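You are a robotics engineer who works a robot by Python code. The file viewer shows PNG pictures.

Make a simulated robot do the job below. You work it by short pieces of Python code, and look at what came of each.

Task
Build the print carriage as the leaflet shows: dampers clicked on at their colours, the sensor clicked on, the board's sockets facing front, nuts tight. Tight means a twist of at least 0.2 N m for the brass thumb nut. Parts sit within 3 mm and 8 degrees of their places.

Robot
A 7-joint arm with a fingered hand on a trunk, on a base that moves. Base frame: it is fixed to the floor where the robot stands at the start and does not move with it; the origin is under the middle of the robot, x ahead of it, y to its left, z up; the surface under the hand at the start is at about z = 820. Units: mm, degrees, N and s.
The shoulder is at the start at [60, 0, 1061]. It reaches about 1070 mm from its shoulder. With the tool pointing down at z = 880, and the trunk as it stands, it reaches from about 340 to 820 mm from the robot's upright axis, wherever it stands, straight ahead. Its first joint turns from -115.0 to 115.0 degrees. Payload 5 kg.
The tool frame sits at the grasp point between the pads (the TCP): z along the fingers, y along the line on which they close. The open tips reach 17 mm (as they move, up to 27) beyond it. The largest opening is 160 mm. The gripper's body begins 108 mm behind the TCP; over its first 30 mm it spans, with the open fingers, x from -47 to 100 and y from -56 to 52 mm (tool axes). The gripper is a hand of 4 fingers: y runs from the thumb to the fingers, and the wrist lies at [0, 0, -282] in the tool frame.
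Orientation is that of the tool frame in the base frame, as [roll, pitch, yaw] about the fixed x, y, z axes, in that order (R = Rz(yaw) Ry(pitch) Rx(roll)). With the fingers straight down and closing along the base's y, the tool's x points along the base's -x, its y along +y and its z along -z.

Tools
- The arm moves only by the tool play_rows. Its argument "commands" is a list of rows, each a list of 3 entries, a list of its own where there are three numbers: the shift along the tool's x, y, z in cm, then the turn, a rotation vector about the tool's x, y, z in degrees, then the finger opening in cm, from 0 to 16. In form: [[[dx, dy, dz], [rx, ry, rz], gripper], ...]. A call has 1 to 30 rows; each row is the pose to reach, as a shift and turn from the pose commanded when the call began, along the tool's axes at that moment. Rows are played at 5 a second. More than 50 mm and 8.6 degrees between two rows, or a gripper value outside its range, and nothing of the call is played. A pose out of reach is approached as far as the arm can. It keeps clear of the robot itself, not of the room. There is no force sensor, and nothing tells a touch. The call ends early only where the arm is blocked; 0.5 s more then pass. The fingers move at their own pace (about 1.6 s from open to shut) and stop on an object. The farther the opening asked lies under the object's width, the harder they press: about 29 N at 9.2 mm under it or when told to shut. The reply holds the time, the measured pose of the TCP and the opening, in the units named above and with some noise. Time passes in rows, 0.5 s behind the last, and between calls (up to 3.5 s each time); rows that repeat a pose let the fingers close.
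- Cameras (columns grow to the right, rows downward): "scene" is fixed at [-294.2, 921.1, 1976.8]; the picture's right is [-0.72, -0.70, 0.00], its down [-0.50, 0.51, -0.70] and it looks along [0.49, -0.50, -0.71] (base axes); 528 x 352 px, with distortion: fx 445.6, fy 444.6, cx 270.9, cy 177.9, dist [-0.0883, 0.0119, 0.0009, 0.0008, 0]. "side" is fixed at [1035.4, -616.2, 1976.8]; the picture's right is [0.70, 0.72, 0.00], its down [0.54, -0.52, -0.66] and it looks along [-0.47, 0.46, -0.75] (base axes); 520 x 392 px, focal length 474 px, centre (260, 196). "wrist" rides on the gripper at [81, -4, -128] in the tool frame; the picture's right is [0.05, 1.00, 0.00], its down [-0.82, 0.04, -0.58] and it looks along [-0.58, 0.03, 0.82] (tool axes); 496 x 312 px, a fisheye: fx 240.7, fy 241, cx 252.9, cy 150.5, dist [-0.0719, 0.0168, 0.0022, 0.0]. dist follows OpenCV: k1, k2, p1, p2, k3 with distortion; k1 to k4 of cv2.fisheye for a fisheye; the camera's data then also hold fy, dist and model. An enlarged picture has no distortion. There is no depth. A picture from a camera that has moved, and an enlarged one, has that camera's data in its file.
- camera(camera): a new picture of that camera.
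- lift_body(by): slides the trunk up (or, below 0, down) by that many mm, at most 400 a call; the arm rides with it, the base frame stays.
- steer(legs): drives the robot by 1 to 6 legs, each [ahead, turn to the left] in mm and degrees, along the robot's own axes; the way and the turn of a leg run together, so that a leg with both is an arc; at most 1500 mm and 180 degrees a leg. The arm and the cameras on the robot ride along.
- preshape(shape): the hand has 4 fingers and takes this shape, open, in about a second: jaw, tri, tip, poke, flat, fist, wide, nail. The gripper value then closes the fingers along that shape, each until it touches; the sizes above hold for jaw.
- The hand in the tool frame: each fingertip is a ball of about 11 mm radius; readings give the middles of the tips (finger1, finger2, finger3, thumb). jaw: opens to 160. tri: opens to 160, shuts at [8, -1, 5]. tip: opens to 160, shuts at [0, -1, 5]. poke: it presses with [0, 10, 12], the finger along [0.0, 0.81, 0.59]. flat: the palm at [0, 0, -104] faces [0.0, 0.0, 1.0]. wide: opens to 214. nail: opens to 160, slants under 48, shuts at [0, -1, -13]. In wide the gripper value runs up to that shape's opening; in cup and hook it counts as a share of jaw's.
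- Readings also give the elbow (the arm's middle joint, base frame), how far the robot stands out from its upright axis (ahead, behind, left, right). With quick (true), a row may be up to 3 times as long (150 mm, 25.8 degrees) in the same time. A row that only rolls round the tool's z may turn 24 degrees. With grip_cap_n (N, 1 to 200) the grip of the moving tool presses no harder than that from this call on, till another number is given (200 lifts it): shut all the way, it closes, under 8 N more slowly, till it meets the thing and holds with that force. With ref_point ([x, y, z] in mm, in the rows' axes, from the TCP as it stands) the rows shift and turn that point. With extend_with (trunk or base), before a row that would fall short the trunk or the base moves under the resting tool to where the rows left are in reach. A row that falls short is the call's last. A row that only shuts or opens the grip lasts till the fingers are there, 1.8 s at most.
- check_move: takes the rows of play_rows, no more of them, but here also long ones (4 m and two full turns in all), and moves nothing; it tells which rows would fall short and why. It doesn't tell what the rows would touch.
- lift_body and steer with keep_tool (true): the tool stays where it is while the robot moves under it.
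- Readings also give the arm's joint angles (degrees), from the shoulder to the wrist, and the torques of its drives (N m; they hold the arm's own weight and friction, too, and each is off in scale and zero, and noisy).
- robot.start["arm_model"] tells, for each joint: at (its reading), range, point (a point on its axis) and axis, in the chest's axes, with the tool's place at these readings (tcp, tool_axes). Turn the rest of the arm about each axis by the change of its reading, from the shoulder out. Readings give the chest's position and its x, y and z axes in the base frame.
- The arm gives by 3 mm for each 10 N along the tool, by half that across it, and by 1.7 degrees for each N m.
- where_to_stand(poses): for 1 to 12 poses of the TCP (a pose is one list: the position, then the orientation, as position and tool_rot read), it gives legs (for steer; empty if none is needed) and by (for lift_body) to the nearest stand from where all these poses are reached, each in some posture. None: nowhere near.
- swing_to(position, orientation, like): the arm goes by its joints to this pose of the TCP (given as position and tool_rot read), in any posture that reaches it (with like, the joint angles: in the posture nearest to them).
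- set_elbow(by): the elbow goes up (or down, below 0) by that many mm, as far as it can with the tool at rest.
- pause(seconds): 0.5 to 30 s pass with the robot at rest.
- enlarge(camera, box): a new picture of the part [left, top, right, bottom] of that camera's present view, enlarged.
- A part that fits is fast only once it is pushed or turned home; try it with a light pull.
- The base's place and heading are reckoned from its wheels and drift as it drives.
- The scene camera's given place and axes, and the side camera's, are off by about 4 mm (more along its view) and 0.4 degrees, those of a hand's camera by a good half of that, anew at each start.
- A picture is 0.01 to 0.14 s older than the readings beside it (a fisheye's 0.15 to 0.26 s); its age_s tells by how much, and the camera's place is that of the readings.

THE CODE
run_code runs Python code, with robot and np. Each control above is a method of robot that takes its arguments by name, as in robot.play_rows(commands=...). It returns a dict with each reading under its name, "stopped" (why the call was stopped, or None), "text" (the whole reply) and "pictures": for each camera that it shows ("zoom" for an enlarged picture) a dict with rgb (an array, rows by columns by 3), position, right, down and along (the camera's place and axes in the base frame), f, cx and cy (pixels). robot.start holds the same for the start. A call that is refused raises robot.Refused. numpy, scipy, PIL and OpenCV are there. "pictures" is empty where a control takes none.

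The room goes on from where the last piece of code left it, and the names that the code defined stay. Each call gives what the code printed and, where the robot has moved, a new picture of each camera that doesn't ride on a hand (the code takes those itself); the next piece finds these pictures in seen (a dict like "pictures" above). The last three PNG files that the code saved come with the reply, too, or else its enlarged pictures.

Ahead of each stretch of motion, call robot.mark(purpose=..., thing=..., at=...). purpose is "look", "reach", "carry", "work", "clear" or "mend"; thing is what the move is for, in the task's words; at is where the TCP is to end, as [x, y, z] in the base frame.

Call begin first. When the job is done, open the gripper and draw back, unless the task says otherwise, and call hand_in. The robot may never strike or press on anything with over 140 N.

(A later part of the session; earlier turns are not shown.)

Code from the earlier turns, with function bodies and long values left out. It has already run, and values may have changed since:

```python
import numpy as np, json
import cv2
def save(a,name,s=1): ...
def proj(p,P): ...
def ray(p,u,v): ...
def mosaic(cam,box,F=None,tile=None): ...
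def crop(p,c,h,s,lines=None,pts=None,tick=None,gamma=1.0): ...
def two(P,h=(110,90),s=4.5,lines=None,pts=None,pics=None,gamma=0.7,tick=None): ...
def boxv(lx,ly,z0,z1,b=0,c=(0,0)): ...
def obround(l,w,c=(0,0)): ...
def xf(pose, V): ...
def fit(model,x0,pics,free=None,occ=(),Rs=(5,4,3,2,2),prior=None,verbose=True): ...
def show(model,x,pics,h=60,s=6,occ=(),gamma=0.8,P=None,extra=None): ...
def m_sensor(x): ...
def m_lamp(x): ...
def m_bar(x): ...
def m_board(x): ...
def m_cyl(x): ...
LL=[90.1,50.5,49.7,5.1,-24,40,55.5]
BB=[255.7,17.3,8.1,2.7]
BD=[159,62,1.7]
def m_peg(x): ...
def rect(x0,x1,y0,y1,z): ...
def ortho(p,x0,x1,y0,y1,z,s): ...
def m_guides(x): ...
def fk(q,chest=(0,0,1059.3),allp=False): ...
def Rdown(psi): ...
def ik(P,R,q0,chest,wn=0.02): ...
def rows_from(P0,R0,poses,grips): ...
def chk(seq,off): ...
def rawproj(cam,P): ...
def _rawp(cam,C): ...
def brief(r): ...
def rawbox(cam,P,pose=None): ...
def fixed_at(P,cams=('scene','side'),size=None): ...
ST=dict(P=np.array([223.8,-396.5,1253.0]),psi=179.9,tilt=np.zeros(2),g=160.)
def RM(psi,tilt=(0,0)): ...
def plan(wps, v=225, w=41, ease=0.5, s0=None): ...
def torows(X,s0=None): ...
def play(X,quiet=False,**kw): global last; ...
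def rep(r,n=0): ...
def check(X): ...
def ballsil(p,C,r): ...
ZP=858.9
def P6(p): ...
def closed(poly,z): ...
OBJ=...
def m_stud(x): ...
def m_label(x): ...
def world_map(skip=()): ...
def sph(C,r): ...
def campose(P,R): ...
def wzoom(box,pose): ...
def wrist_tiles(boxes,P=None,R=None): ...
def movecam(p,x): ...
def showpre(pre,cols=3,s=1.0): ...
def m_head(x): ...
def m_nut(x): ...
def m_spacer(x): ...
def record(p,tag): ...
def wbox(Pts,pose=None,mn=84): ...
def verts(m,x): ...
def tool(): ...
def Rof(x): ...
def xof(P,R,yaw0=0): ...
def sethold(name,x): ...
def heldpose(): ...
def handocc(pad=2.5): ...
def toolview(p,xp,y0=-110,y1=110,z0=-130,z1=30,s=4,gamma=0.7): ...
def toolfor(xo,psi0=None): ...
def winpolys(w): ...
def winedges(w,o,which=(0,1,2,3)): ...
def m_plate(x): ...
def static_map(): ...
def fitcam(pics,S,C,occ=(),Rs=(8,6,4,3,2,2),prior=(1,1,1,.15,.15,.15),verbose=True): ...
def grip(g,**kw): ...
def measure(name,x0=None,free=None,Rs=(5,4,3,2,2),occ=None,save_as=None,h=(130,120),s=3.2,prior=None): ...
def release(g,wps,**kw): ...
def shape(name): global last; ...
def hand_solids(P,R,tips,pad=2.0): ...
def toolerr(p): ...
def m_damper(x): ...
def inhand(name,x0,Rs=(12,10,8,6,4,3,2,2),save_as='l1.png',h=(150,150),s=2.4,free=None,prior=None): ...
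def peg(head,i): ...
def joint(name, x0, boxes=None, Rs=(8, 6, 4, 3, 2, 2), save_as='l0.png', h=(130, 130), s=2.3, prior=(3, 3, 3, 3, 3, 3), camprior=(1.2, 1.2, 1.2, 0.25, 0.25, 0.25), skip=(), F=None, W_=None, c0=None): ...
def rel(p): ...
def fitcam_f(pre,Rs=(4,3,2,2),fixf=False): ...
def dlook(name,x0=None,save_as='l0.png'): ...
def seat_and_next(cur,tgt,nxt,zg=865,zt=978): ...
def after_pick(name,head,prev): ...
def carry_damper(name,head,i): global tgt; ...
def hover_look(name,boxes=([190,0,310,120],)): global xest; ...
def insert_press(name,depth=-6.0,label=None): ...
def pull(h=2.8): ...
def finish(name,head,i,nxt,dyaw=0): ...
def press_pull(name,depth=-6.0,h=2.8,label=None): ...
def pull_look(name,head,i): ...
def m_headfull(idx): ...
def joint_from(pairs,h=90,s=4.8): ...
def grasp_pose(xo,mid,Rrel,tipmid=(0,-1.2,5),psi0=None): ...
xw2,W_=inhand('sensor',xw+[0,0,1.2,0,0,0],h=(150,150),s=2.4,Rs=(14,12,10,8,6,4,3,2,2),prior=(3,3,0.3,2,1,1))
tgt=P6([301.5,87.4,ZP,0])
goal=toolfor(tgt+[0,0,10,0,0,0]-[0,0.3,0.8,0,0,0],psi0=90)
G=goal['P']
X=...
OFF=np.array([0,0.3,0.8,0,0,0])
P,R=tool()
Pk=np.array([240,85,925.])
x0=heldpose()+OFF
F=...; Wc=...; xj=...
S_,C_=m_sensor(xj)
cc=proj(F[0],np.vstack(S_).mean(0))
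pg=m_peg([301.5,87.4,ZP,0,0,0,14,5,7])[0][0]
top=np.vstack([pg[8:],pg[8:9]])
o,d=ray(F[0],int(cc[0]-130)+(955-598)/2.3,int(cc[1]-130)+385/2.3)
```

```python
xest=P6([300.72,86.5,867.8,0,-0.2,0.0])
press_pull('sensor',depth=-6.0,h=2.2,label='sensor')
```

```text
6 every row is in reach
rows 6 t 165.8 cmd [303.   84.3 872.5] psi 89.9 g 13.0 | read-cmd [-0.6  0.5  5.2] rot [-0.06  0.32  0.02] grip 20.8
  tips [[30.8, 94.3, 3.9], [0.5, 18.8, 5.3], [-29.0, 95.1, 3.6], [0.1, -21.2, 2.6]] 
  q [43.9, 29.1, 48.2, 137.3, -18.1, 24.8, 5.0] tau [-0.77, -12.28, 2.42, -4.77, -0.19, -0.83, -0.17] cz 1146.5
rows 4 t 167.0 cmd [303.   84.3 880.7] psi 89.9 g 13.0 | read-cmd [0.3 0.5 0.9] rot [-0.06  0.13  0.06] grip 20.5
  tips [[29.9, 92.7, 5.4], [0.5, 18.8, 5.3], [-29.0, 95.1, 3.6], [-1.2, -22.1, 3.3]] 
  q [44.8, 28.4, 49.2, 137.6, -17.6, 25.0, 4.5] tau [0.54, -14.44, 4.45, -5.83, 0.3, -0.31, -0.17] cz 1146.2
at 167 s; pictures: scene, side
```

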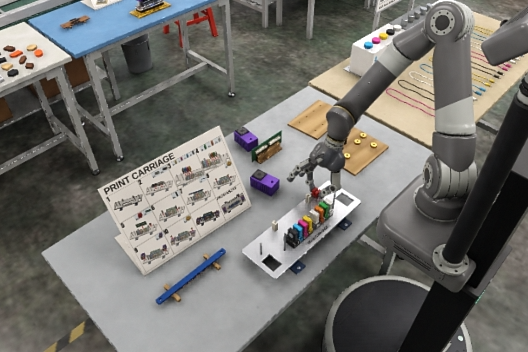

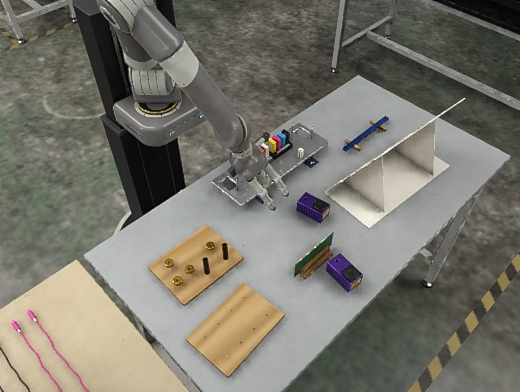

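```python
print('cmd',heldpose().round(2))
xj,c,Wc,F=joint('sensor',tgt+[0,0,.8,0,0,0],boxes=[[190,0,310,120],[100,40,220,160],[200,190,310,300]],c0=[2,0.7,-0.5,-.4,.95,-.2],camprior=(0.8,0.8,1.5,.1,.1,.1),prior=(1,1,2,1,1,1),Rs=(6,5,4,3,2,2))
print((xj-tgt).round(2))
x=fit(m_sensor,tgt+[0,0,.8,0,0,0],F[:1],free=[2],occ=handocc())
cc=proj(F[0],tgt[:3]+[0,0,11])
save(np.hstack([crop(Wc[0],proj(Wc[0],xj[:3]+[0,0,5]),110,4,tick=0),show(m_sensor,tgt,F[:1],55,8,occ=handocc())]),'l1.png')
```

```text
cmd [301.5  87.4 861.1   0.    0.    0. ]
joint [301.55  87.13 860.13   0.06  -2.     1.07] cam [ 2.11  1.68 -1.2  -0.67  0.85 -0.12] n [207, 56, 115, 200, 610, 171] mad [0.13, 0.57, 0.17, 0.26, 0.42, 0.86]
[ 0.05 -0.27  1.23  0.06 -2.    1.07]
fit [301.5   87.4  862.23   0.     0.     0.  ] n [73] mad [0.62]
at 167 s; pictures: l0.png, l1.png
```

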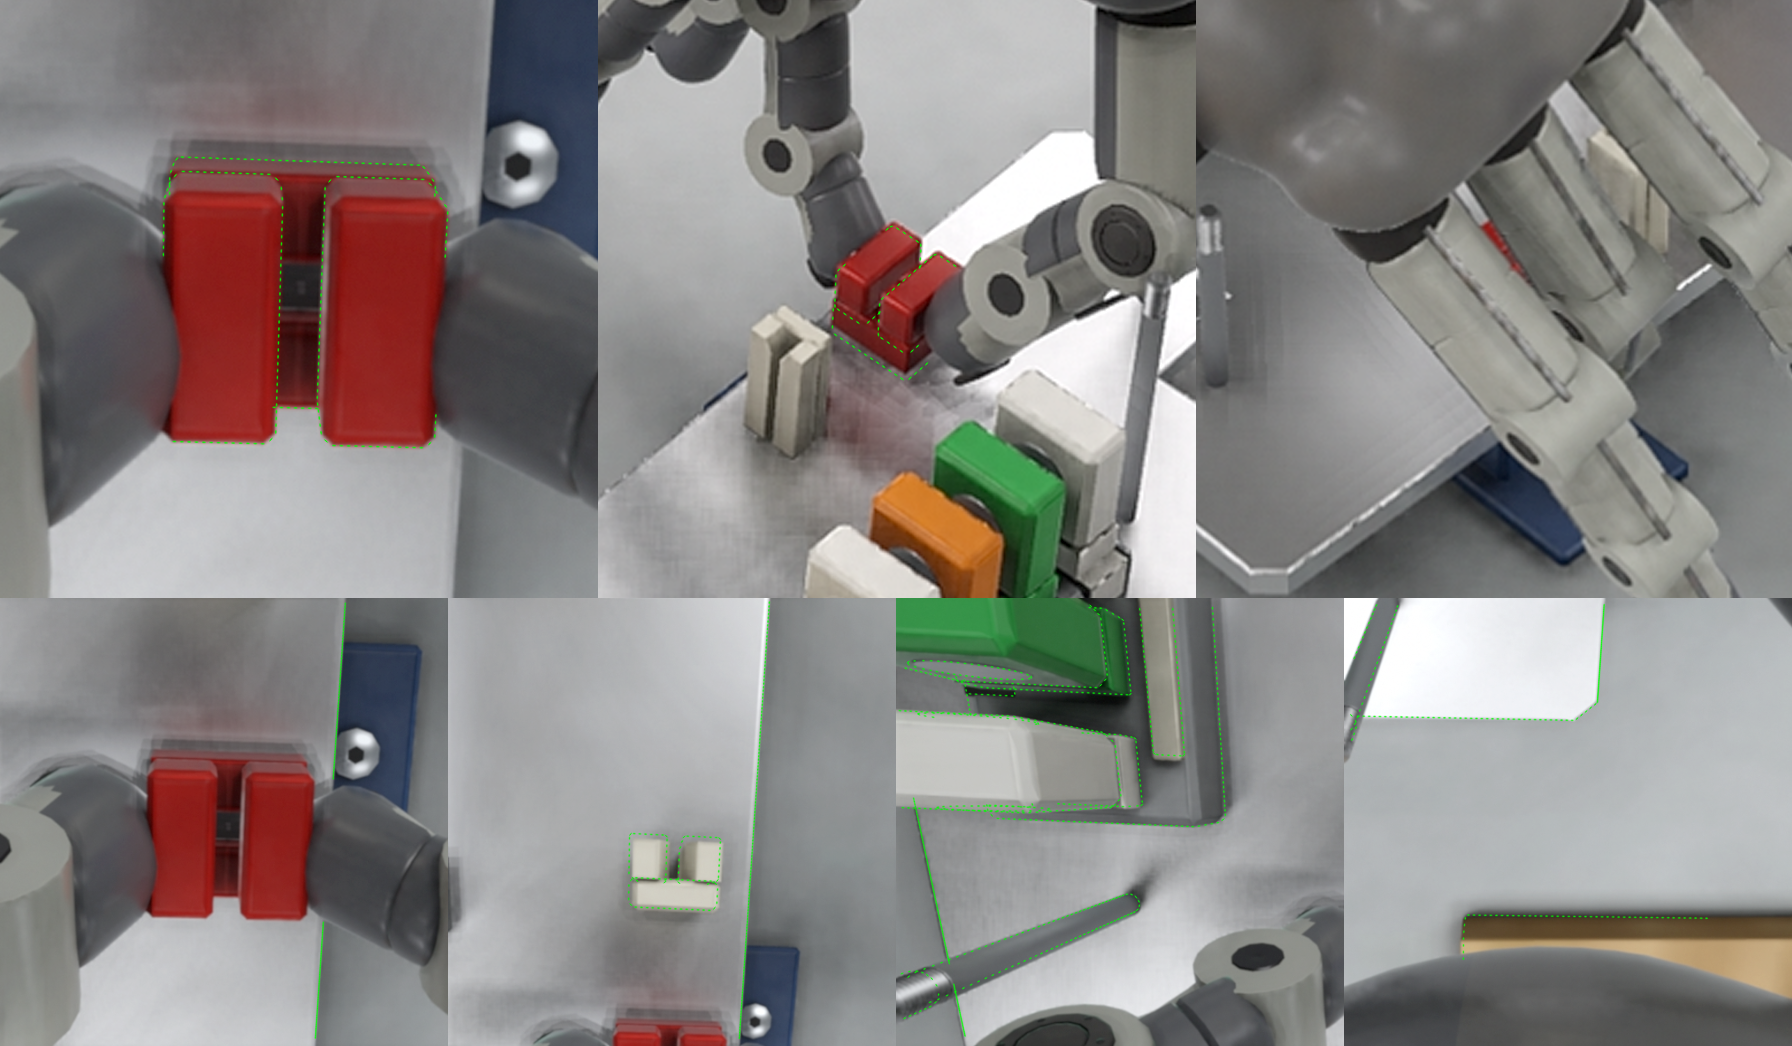

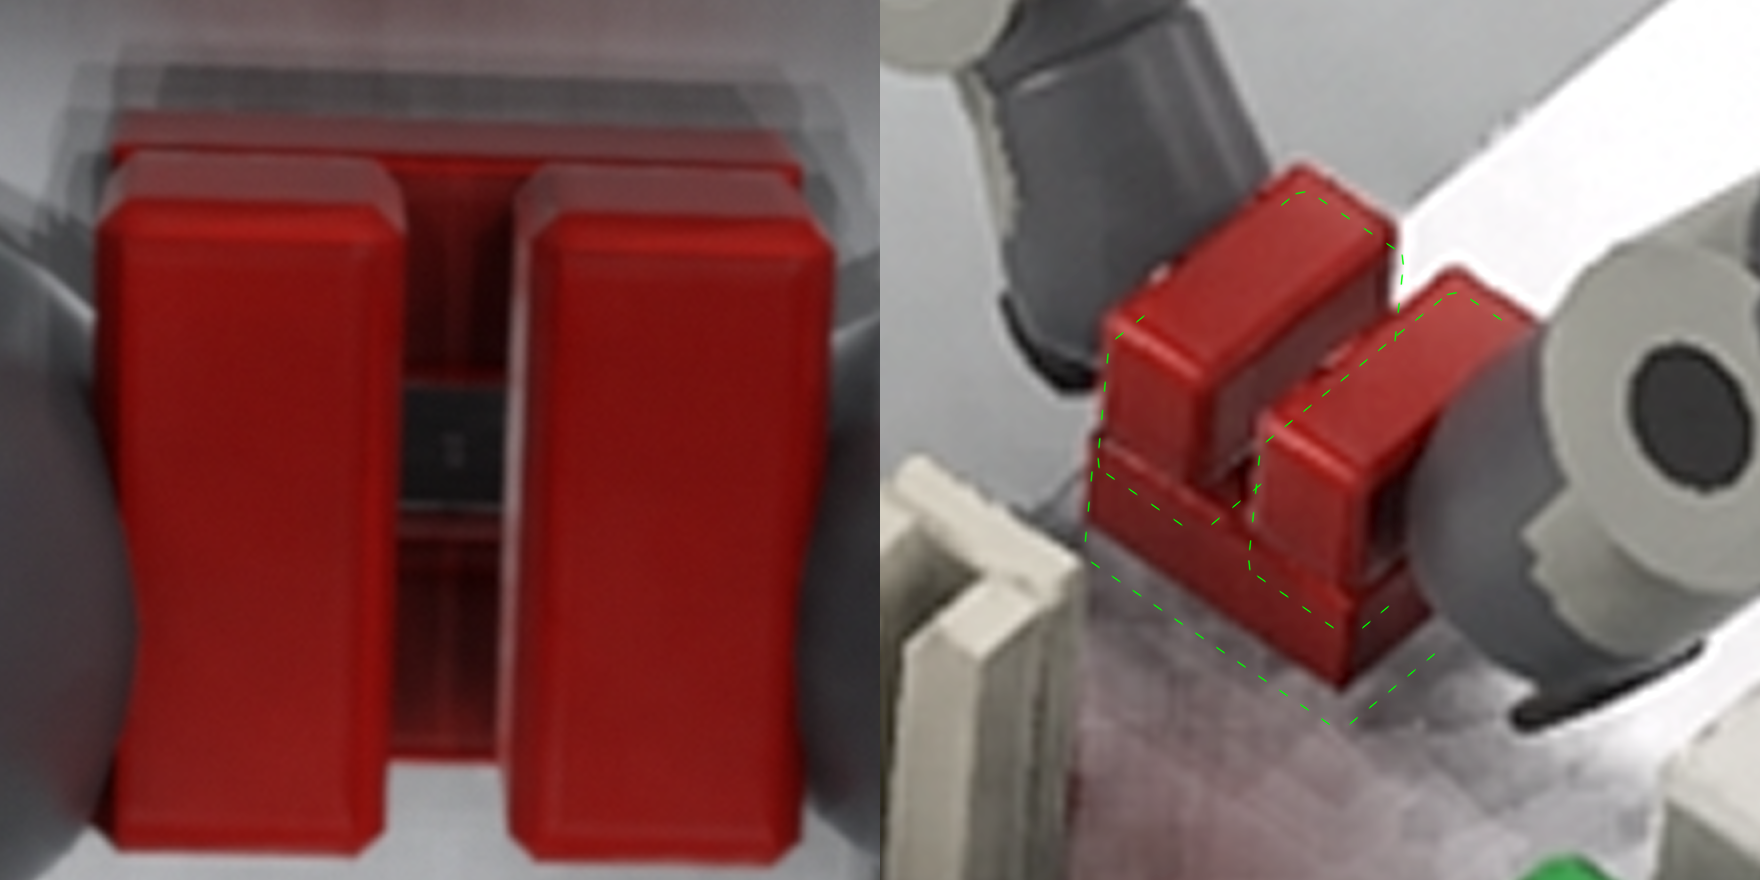

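```python
sethold('sensor',P6([301.55,87.3,862.0,0,-1.3,0.0]))
robot.mark(purpose='mend',thing='sensor',at=[303,84,878])
play(plan([dict(toolfor(tgt+[0,0,9,0,0,0]),v=25)],ease=0.2),quiet=True)
r=play(plan([dict(toolfor(tgt+[0,0,-8,0,0,0]),v=16)],ease=0.2))
```

```text
rows 7 t 169.7 cmd [302.9  84.  869.6] psi 89.9 g 13.0 | read-cmd [-0.3  0.5  7.9] rot [-0.06  0.51 -0.01] grip 21.4
  tips [[29.9, 92.7, 5.4], [0.5, 18.8, 5.3], [-29.0, 95.1, 3.6], [0.5, -21.5, 2.9]] 
  q [45.6, 30.0, 49.1, 137.2, -17.3, 24.8, 3.4] tau [1.21, -11.04, 0.51, -2.85, -0.76, -0.74, -0.35] cz 1145.7
at 170 s; pictures: scene, side
```

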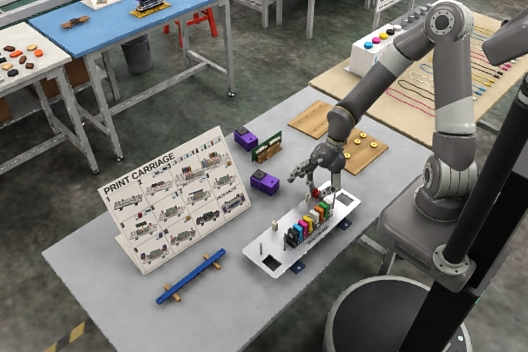

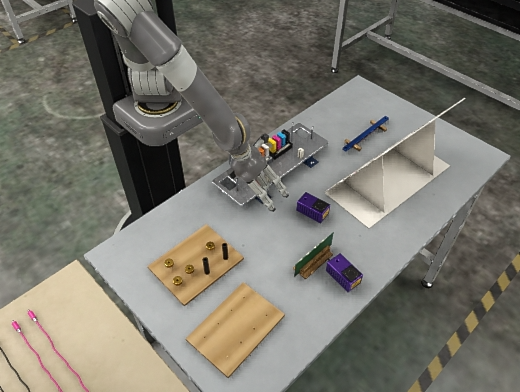

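```python
def slook(fn='l1.png'):
    F=fixed_at(verts(m_sensor,tgt),cams=('scene',));W_=wrist_tiles([[205,90,305,190]])
    x=fit(m_sensor,tgt+[0,0,.5,0,0,0],F,free=[2],occ=handocc(),Rs=(4,3,2,2))
    xw=fit(m_sensor,heldpose(),W_,occ=handocc(),Rs=(12,8,6,4,3,2,2));print('in-hand change',(xw-heldpose()).round(2))
    save(np.hstack([cv2.resize(W_[0]['rgb'],(880,880)),show(m_sensor,tgt,F,55,8,occ=handocc())]),fn)
    return F[0],W_[0]
Fp,Wp=slook()
```

```text
fit [301.5   87.4  858.38   0.     0.     0.  ] n [71] mad [0.33]
fit [302.47  85.99 851.47   0.1   -5.59  -0.16] n [198] mad [0.15]
in-hand change [ 0.97 -1.41  0.57  0.1  -5.59 -0.16]
at 170 s; pictures: l1.png
```

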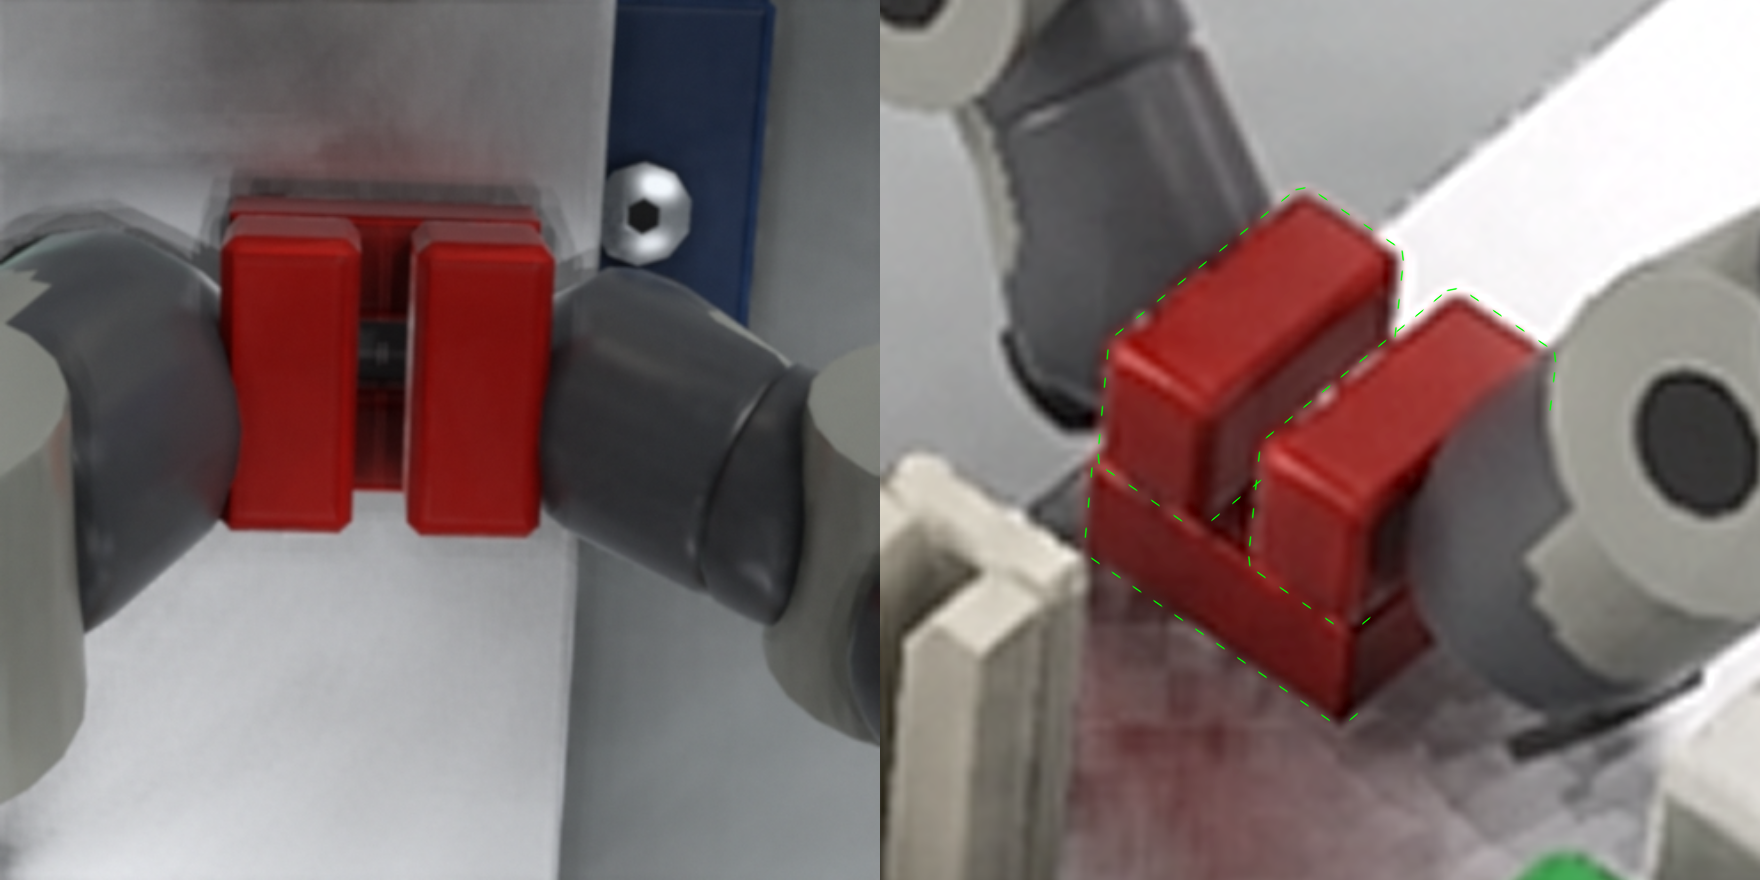

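```python
robot.mark(purpose='work',thing='sensor',at=[303,84,878])
pull(1.1)
```

```text
rows 4 t 170.8 cmd [302.9  84.  878.7] psi 89.9 g 13.0 | read-cmd [ 0.2  1.1 -1. ] rot [-0.26  0.03  0.03] grip 20.9
  tips [[29.9, 92.7, 5.4], [-0.8, 18.8, 6.2], [-29.0, 95.1, 3.6], [-0.2, -22.5, 3.5]] 
  q [46.1, 29.6, 49.6, 137.8, -17.0, 24.1, 3.3] tau [0.04, -15.64, 5.02, -5.54, 0.39, -0.26, -0.08] cz 1147.2
at 171 s; pictures: scene, side
```

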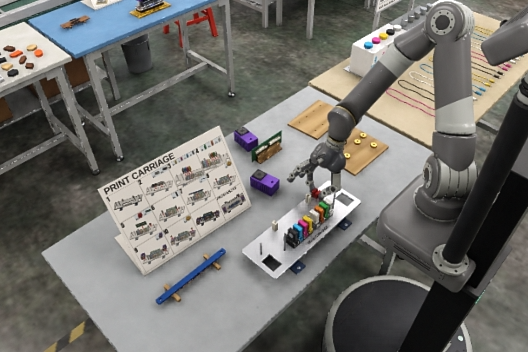

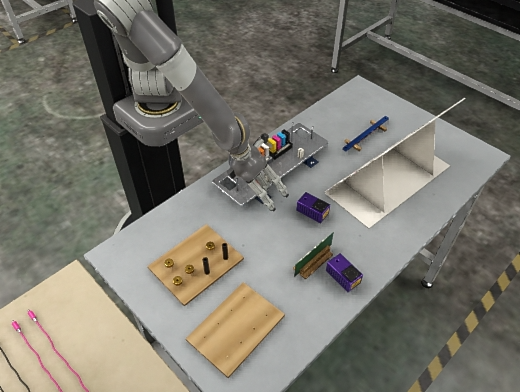

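```python
Fq,Wq=slook()
def shift(a,b,c,h):
    x0,y0=int(c[0]-h),int(c[1]-h);A=a['rgb'][y0:y0+2*h,x0:x0+2*h].astype(np.float32);B=b['rgb'][y0:y0+2*h,x0:x0+2*h].astype(np.float32)
    f=lambda I:I[...,0]-I[...,1]
    w=np.eye(2,3,dtype=np.float32);cc,w=cv2.findTransformECC(f(A),f(B),w,cv2.MOTION_TRANSLATION);return w[:,2].round(2),round(cc,3)
print('scene px shift',shift(Fp,Fq,proj(Fp,tgt[:3]+[0,0,10]),34),'per mm',(proj(Fp,tgt[:3]+[0,0,1])-proj(Fp,tgt[:3])).round(2))
```

```text
fit [301.5   87.4  858.51   0.     0.     0.  ] n [69] mad [0.37]
fit [302.14  85.98 859.84   0.09  -5.48   0.08] n [201] mad [0.16]
in-hand change [ 0.64 -1.42 -0.16  0.09 -5.48  0.08]
scene px shift (array([-0.02,  0.06], dtype=float32), 0.999) per mm [ 0.13 -1.19]
at 171 s; pictures: l1.png
```

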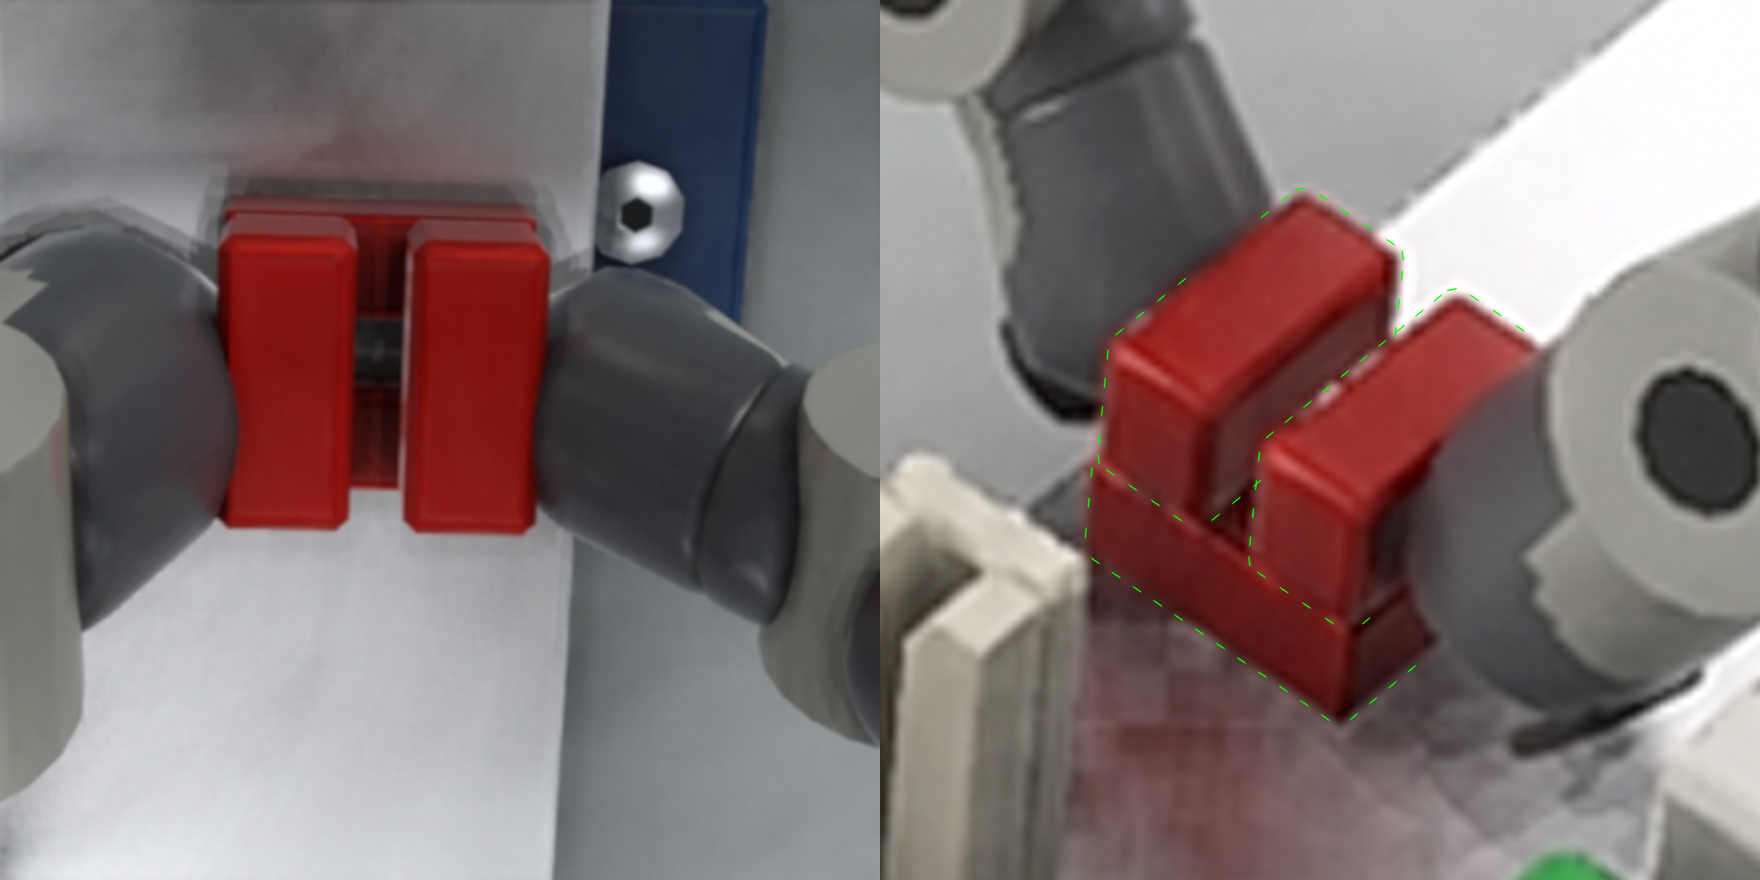

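```python
print(BD,BB,LL)
save(np.hstack([seen['scene']['rgb'] if 'scene' in seen else robot.camera(camera='scene')['pictures']['scene']['rgb']]),'l0.png',2)
save(robot.camera(camera='side')['pictures']['side']['rgb'],'l1.png',2)
F=fixed_at(verts(m_board,OBJ['board'][1]))
save(show(m_board,OBJ['board'][1],F,(190,170),2.2),'l2.png')
```

```text
[159, 62, 1.7] [255.7, 17.3, 8.1, 2.7] [90.1, 50.5, 49.7, 5.1, -24, 40, 55.5]
at 171 s; pictures: l0.png, l1.png, l2.png
```

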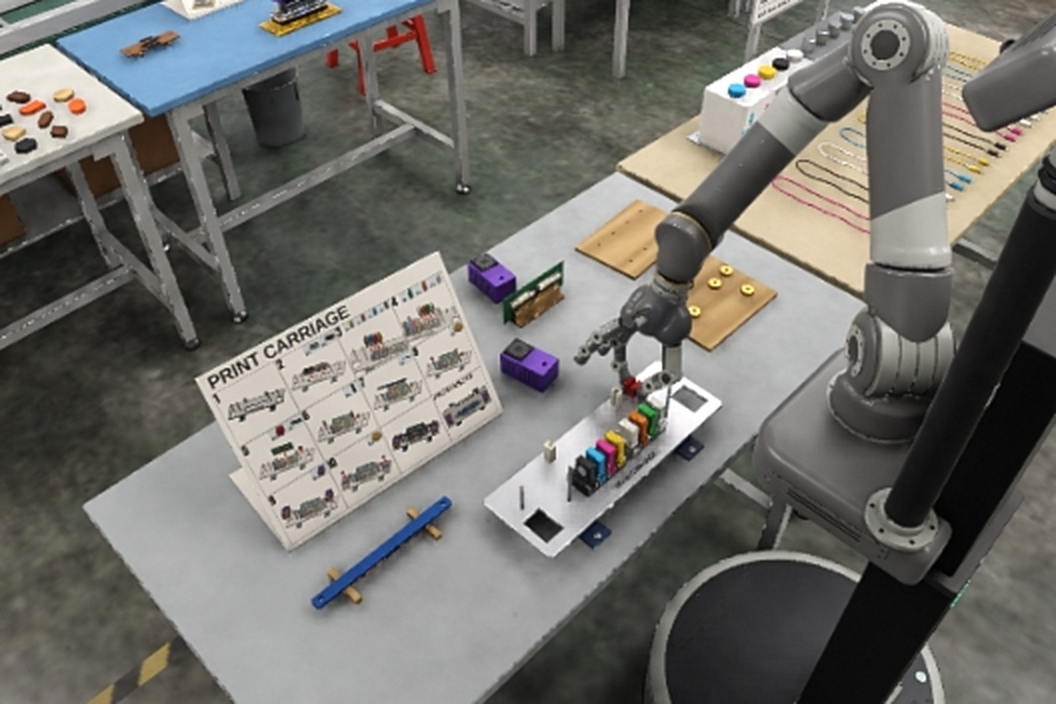

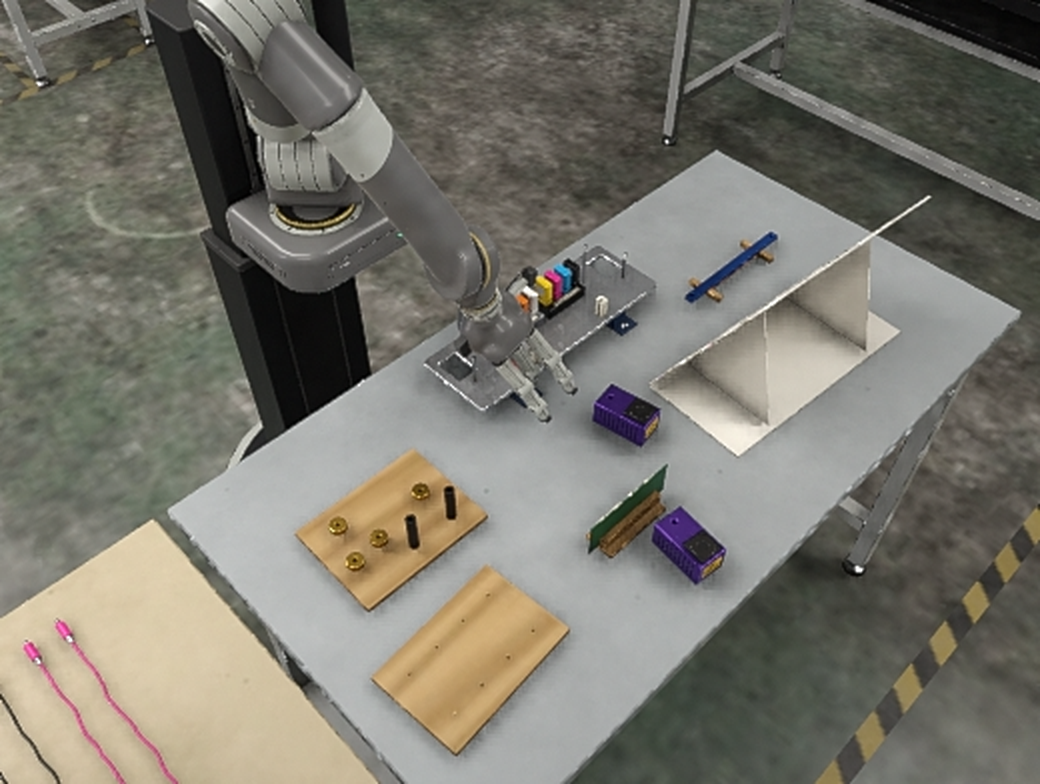

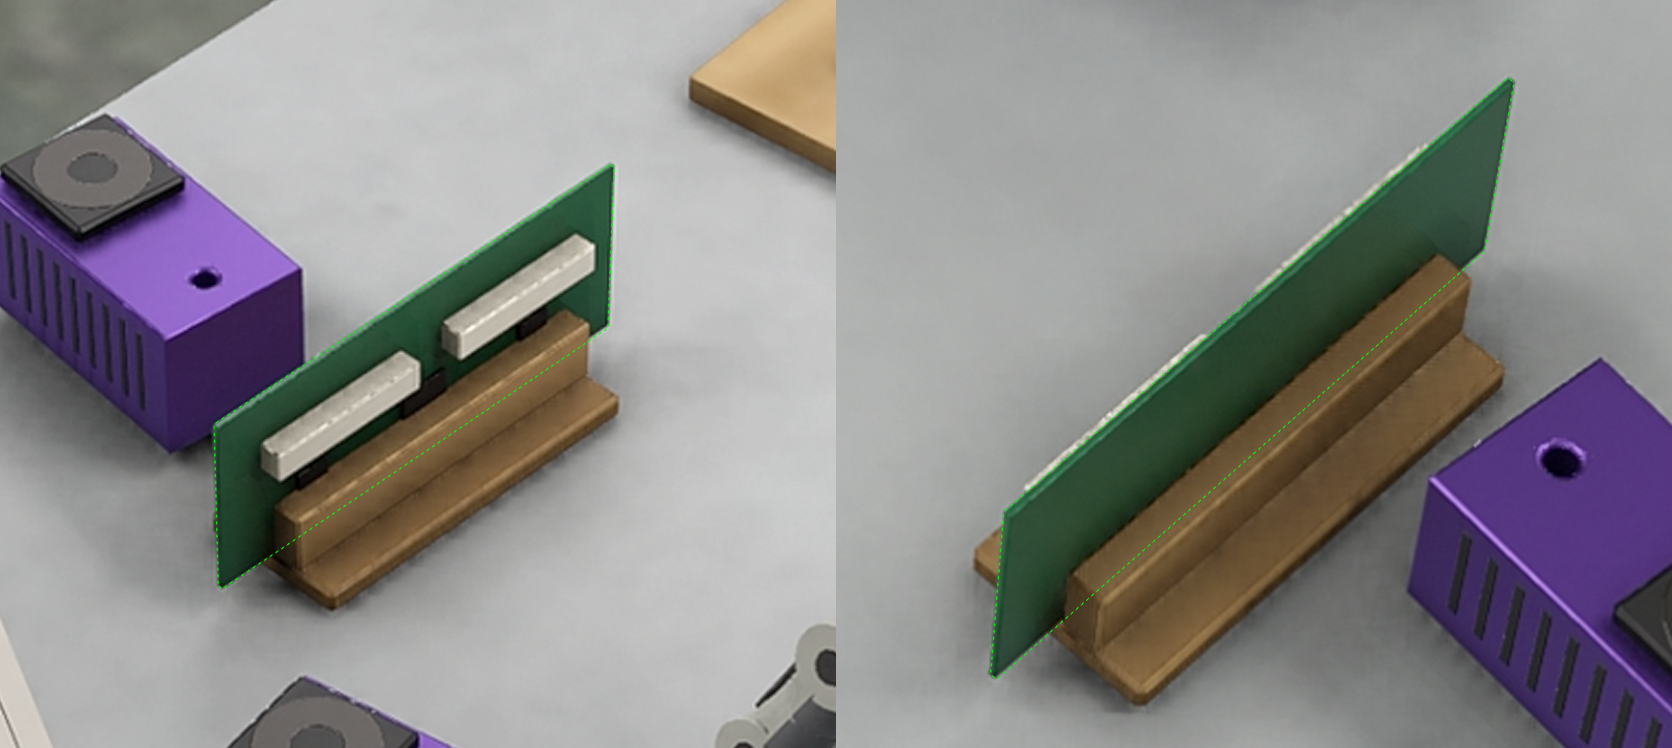

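```python
OBJ['sensor']=(m_sensor,P6([301.5,87.4,858.7,0]))
def m_board2(x):
    l,h,t=BD;yc,ls,d,z0,z1=x[6:11] if len(x)>6 else SK
    S=[xf(x[:6],boxv(t,l,-h,0))]
    for s in(-1,1): S.append(xf(x[:6],boxv(d,ls,z0,z1,0.4,c=(-t/2-d/2,s*yc))))
    return S,[]
xb=OBJ['board'][1]
x=fit(m_board2,np.r_[xb,37,56,8,-22,-14],F[:1],free=[6,7,8,9,10],Rs=(8,6,4,3,2,2))
x=fit(m_board2,x,F,free=[6,7,8,9,10],Rs=(3,2,2))
SK=list(x[6:])
save(show(m_board2,x,F,(130,110),3.3),'l2.png')
z=mosaic('scene',[90,120,260,280]);save(z['rgb'],'l0.png',1.3)
```

```text
fit [596.88  24.59 890.08  -0.24   0.28  -0.74  36.08  55.94   8.16 -25.34 -15.84] n [260] mad [0.22]
fit [596.88  24.59 890.08  -0.24   0.28  -0.74  36.11  56.02   8.2  -25.28 -15.84] n [260, 253] mad [0.22, 0.12]
at 171 s; pictures: l2.png, l0.png
```

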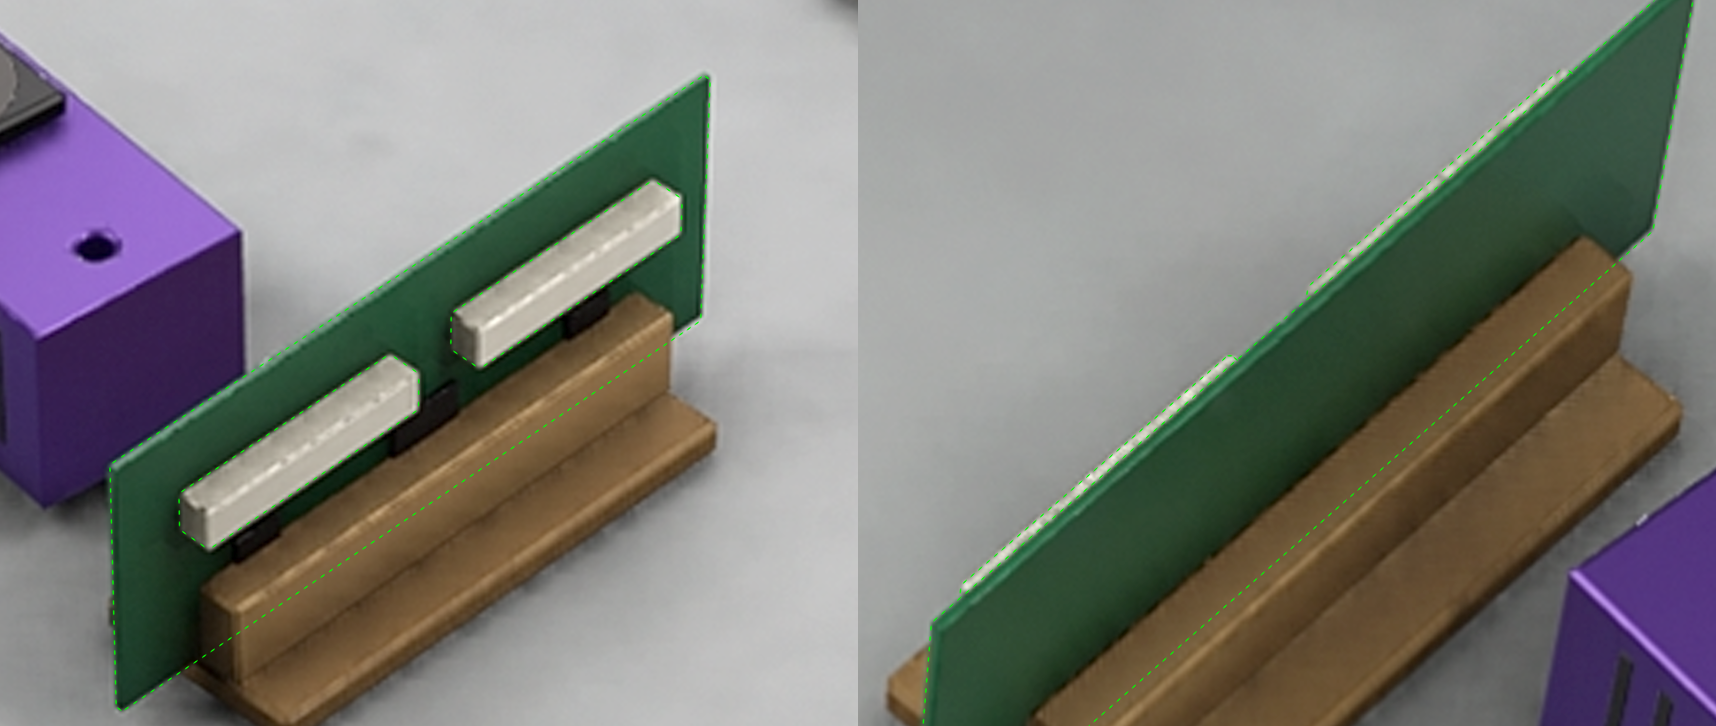

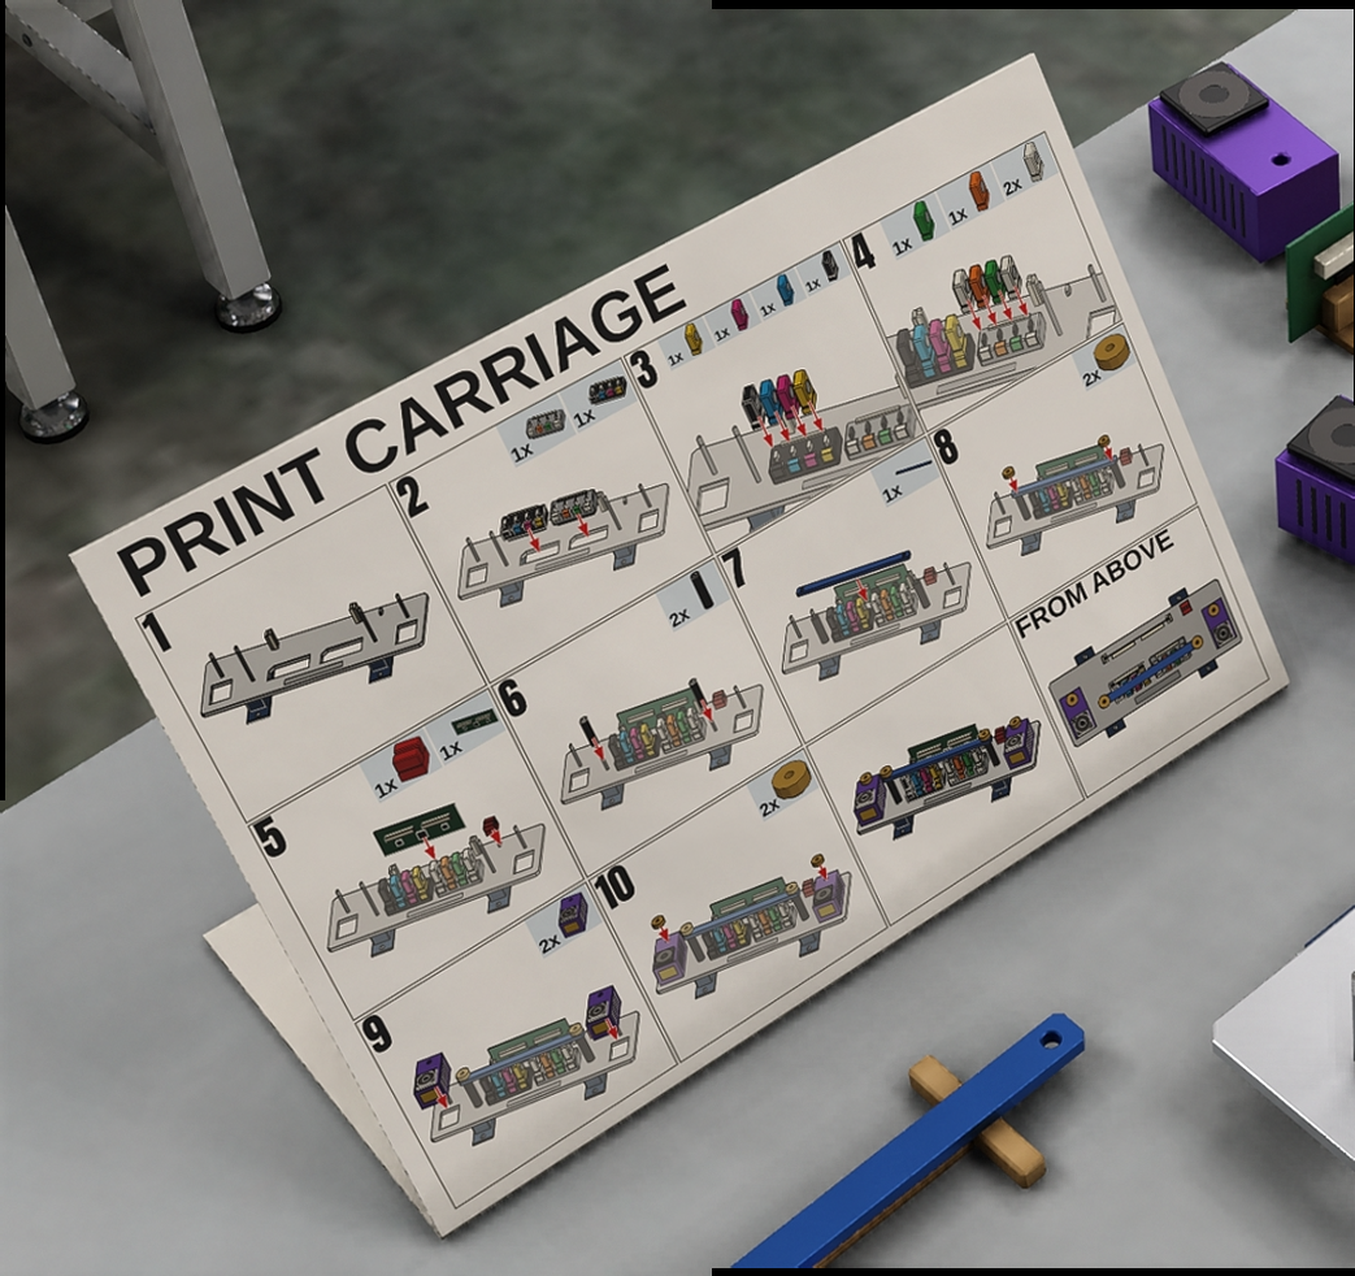

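```python
OBJ['board']=(m_board2,OBJ['board'][1])
gb=grasp_pose(OBJ['board'][1],(0,0,-5.5),RM(90,(0,-4.3)),psi0=90);print(gb)
P0=ST['P'].copy()
hov=gb['P']+[0,0,62]
X=release(32,[dict(P=P0+[0,0,45],v=110),dict(P=P0+[0,0,100],r=45),dict(P=hov+[-60,10,28],psi=gb['psi'],tilt=gb['tilt'],r=60),dict(P=hov)])
print(X.round(1))
if check(X):
    n=int(np.argmax(X[:,2]>P0[2]+70))+1
    robot.mark(purpose='clear',thing='sensor',at=[round(v) for v in X[n-1,:3]])
    print(n)
```

```text
{'P': array([597.70789098,  24.58588028, 889.66220839]), 'psi': np.float64(89.74993272753034), 'tilt': array([ 0.25976742, -5.0361741 ])}
[[302.9  84.  878.7  89.9  18.4  -1.7  32. ]
 [302.9  84.  882.5  89.9  18.4  -1.7  32. ]
 [302.9  84.  894.1  89.9  18.4  -1.7  32. ]
 [302.9  84.  913.   89.9  18.4  -1.7  32. ]
 [303.6  83.9 943.9  89.9  18.3  -1.7  32. ]
 [327.   78.9 975.7  89.9  16.5  -2.   32. ]
 [367.8  70.3 978.9  89.9  13.4  -2.6  32. ]
 [409.1  61.7 979.1  89.8  10.2  -3.2  32. ]
 [450.3  53.  979.3  89.8   7.   -3.8  32. ]
 [491.5  44.3 979.2  89.8   3.9  -4.4  32. ]
 [532.5  36.2 974.2  89.8   1.6  -4.8  32. ]
 [569.   29.5 963.9  89.8   0.5  -5.   32. ]
 [590.6  25.8 955.   89.7   0.3  -5.   32. ]
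 [597.7  24.6 951.7  89.7   0.3  -5.   32. ]]
14 every row is in reach
6
at 171 s; pictures: scene, side
```

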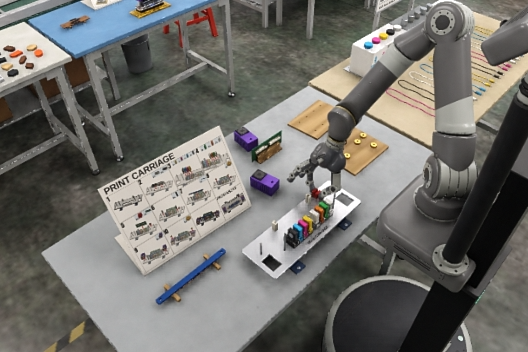

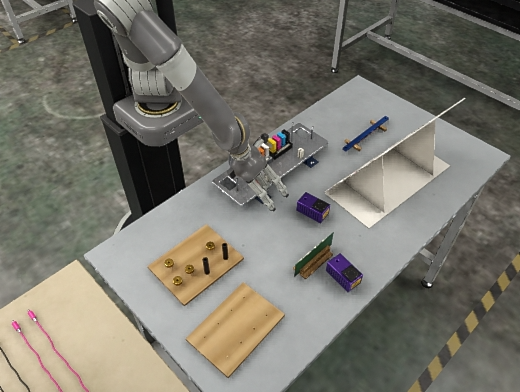

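```python
rl=lambda P:[round(float(v)) for v in P]
robot.mark(purpose='clear',thing='sensor',at=rl(P0))
play(X[:1])
robot.mark(purpose='reach',thing='board',at=rl(gb['P']))
play(X[1:])
shape('jaw')
```

```text
rows 1 t 172.1 cmd [302.9  84.  878.7] psi 89.9 g 32.0 | read-cmd [-1.   1.1  0.3] rot [-0.16 -0.06  0.1 ] grip 31.6
  tips [[30.3, 116.0, -8.5], [-0.6, 25.4, 6.3], [-29.9, 114.4, -5.5], [0.3, -28.6, 3.9]] 
  q [46.3, 29.5, 49.8, 137.8, -16.9, 24.2, 3.1] tau [0.19, -14.47, 4.05, -4.96, 0.19, -0.26, -0.16] cz 1147.5
rows 13 t 175.2 cmd [597.7  24.6 951.7] psi 89.7 g 32.0 | read-cmd [-0.4  0.5  0.6] rot [ 0.12  0.23 -0.16] grip 31.5
  tips [[30.1, 121.5, -13.0], [-0.6, 25.4, 6.3], [-30.5, 123.2, -12.8], [0.3, -28.6, 3.9]] 
  q [20.7, 46.1, 35.8, 81.8, -48.4, 66.5, 3.4] tau [-0.14, -28.73, 5.2, -9.85, -0.15, -0.39, -0.11] cz 1146.9
rows 0 t 176.1 cmd [597.7  24.6 951.7] psi 89.7 g 160.0 | read-cmd [-0.2  0.4  0.5] rot [ 0.22  0.23 -0.16] grip 159.8
  tips [[30.2, 90.4, 6.1], [0.1, 89.2, 7.3], [-29.5, 87.9, 9.1], [0.2, -90.1, 5.1]] 
  q [20.8, 46.0, 35.8, 81.9, -48.4, 66.4, 3.5] tau [0.14, -29.15, 5.52, -10.06, 0.01, -0.21, -0.11] cz 1146.9
at 176 s; pictures: scene, side
```

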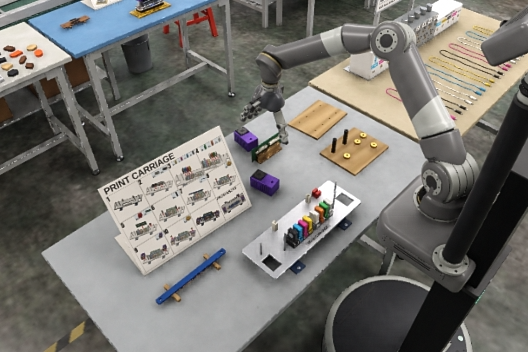

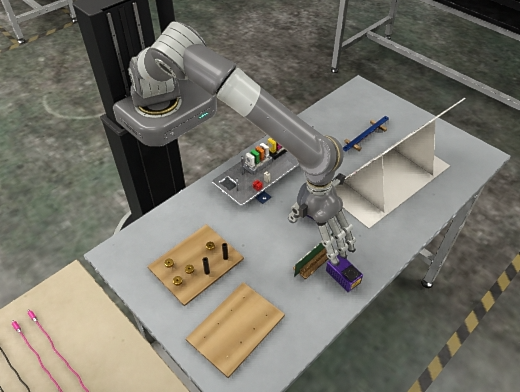

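```python
xs=measure('sensor',save_as='l0.png',h=(60,55),s=6)
xb=OBJ['board'][1].copy()
xw,W_=inhand('board',xb,h=(170,170),s=2.6,prior=(3,3,3,1,1,1))
print('wrist - fixed',(xw-xb).round(2))
```

```text
fit [301.94  86.99 858.33   0.71  -1.2   -1.01] n [91, 80] mad [0.35, 0.22]
fit [596.66  24.02 891.02   0.08   0.58  -0.61] n [261] mad [0.16]
wrist - fixed [-0.22 -0.57  0.94  0.32  0.3   0.13]
at 176 s; pictures: l0.png, l1.png
```

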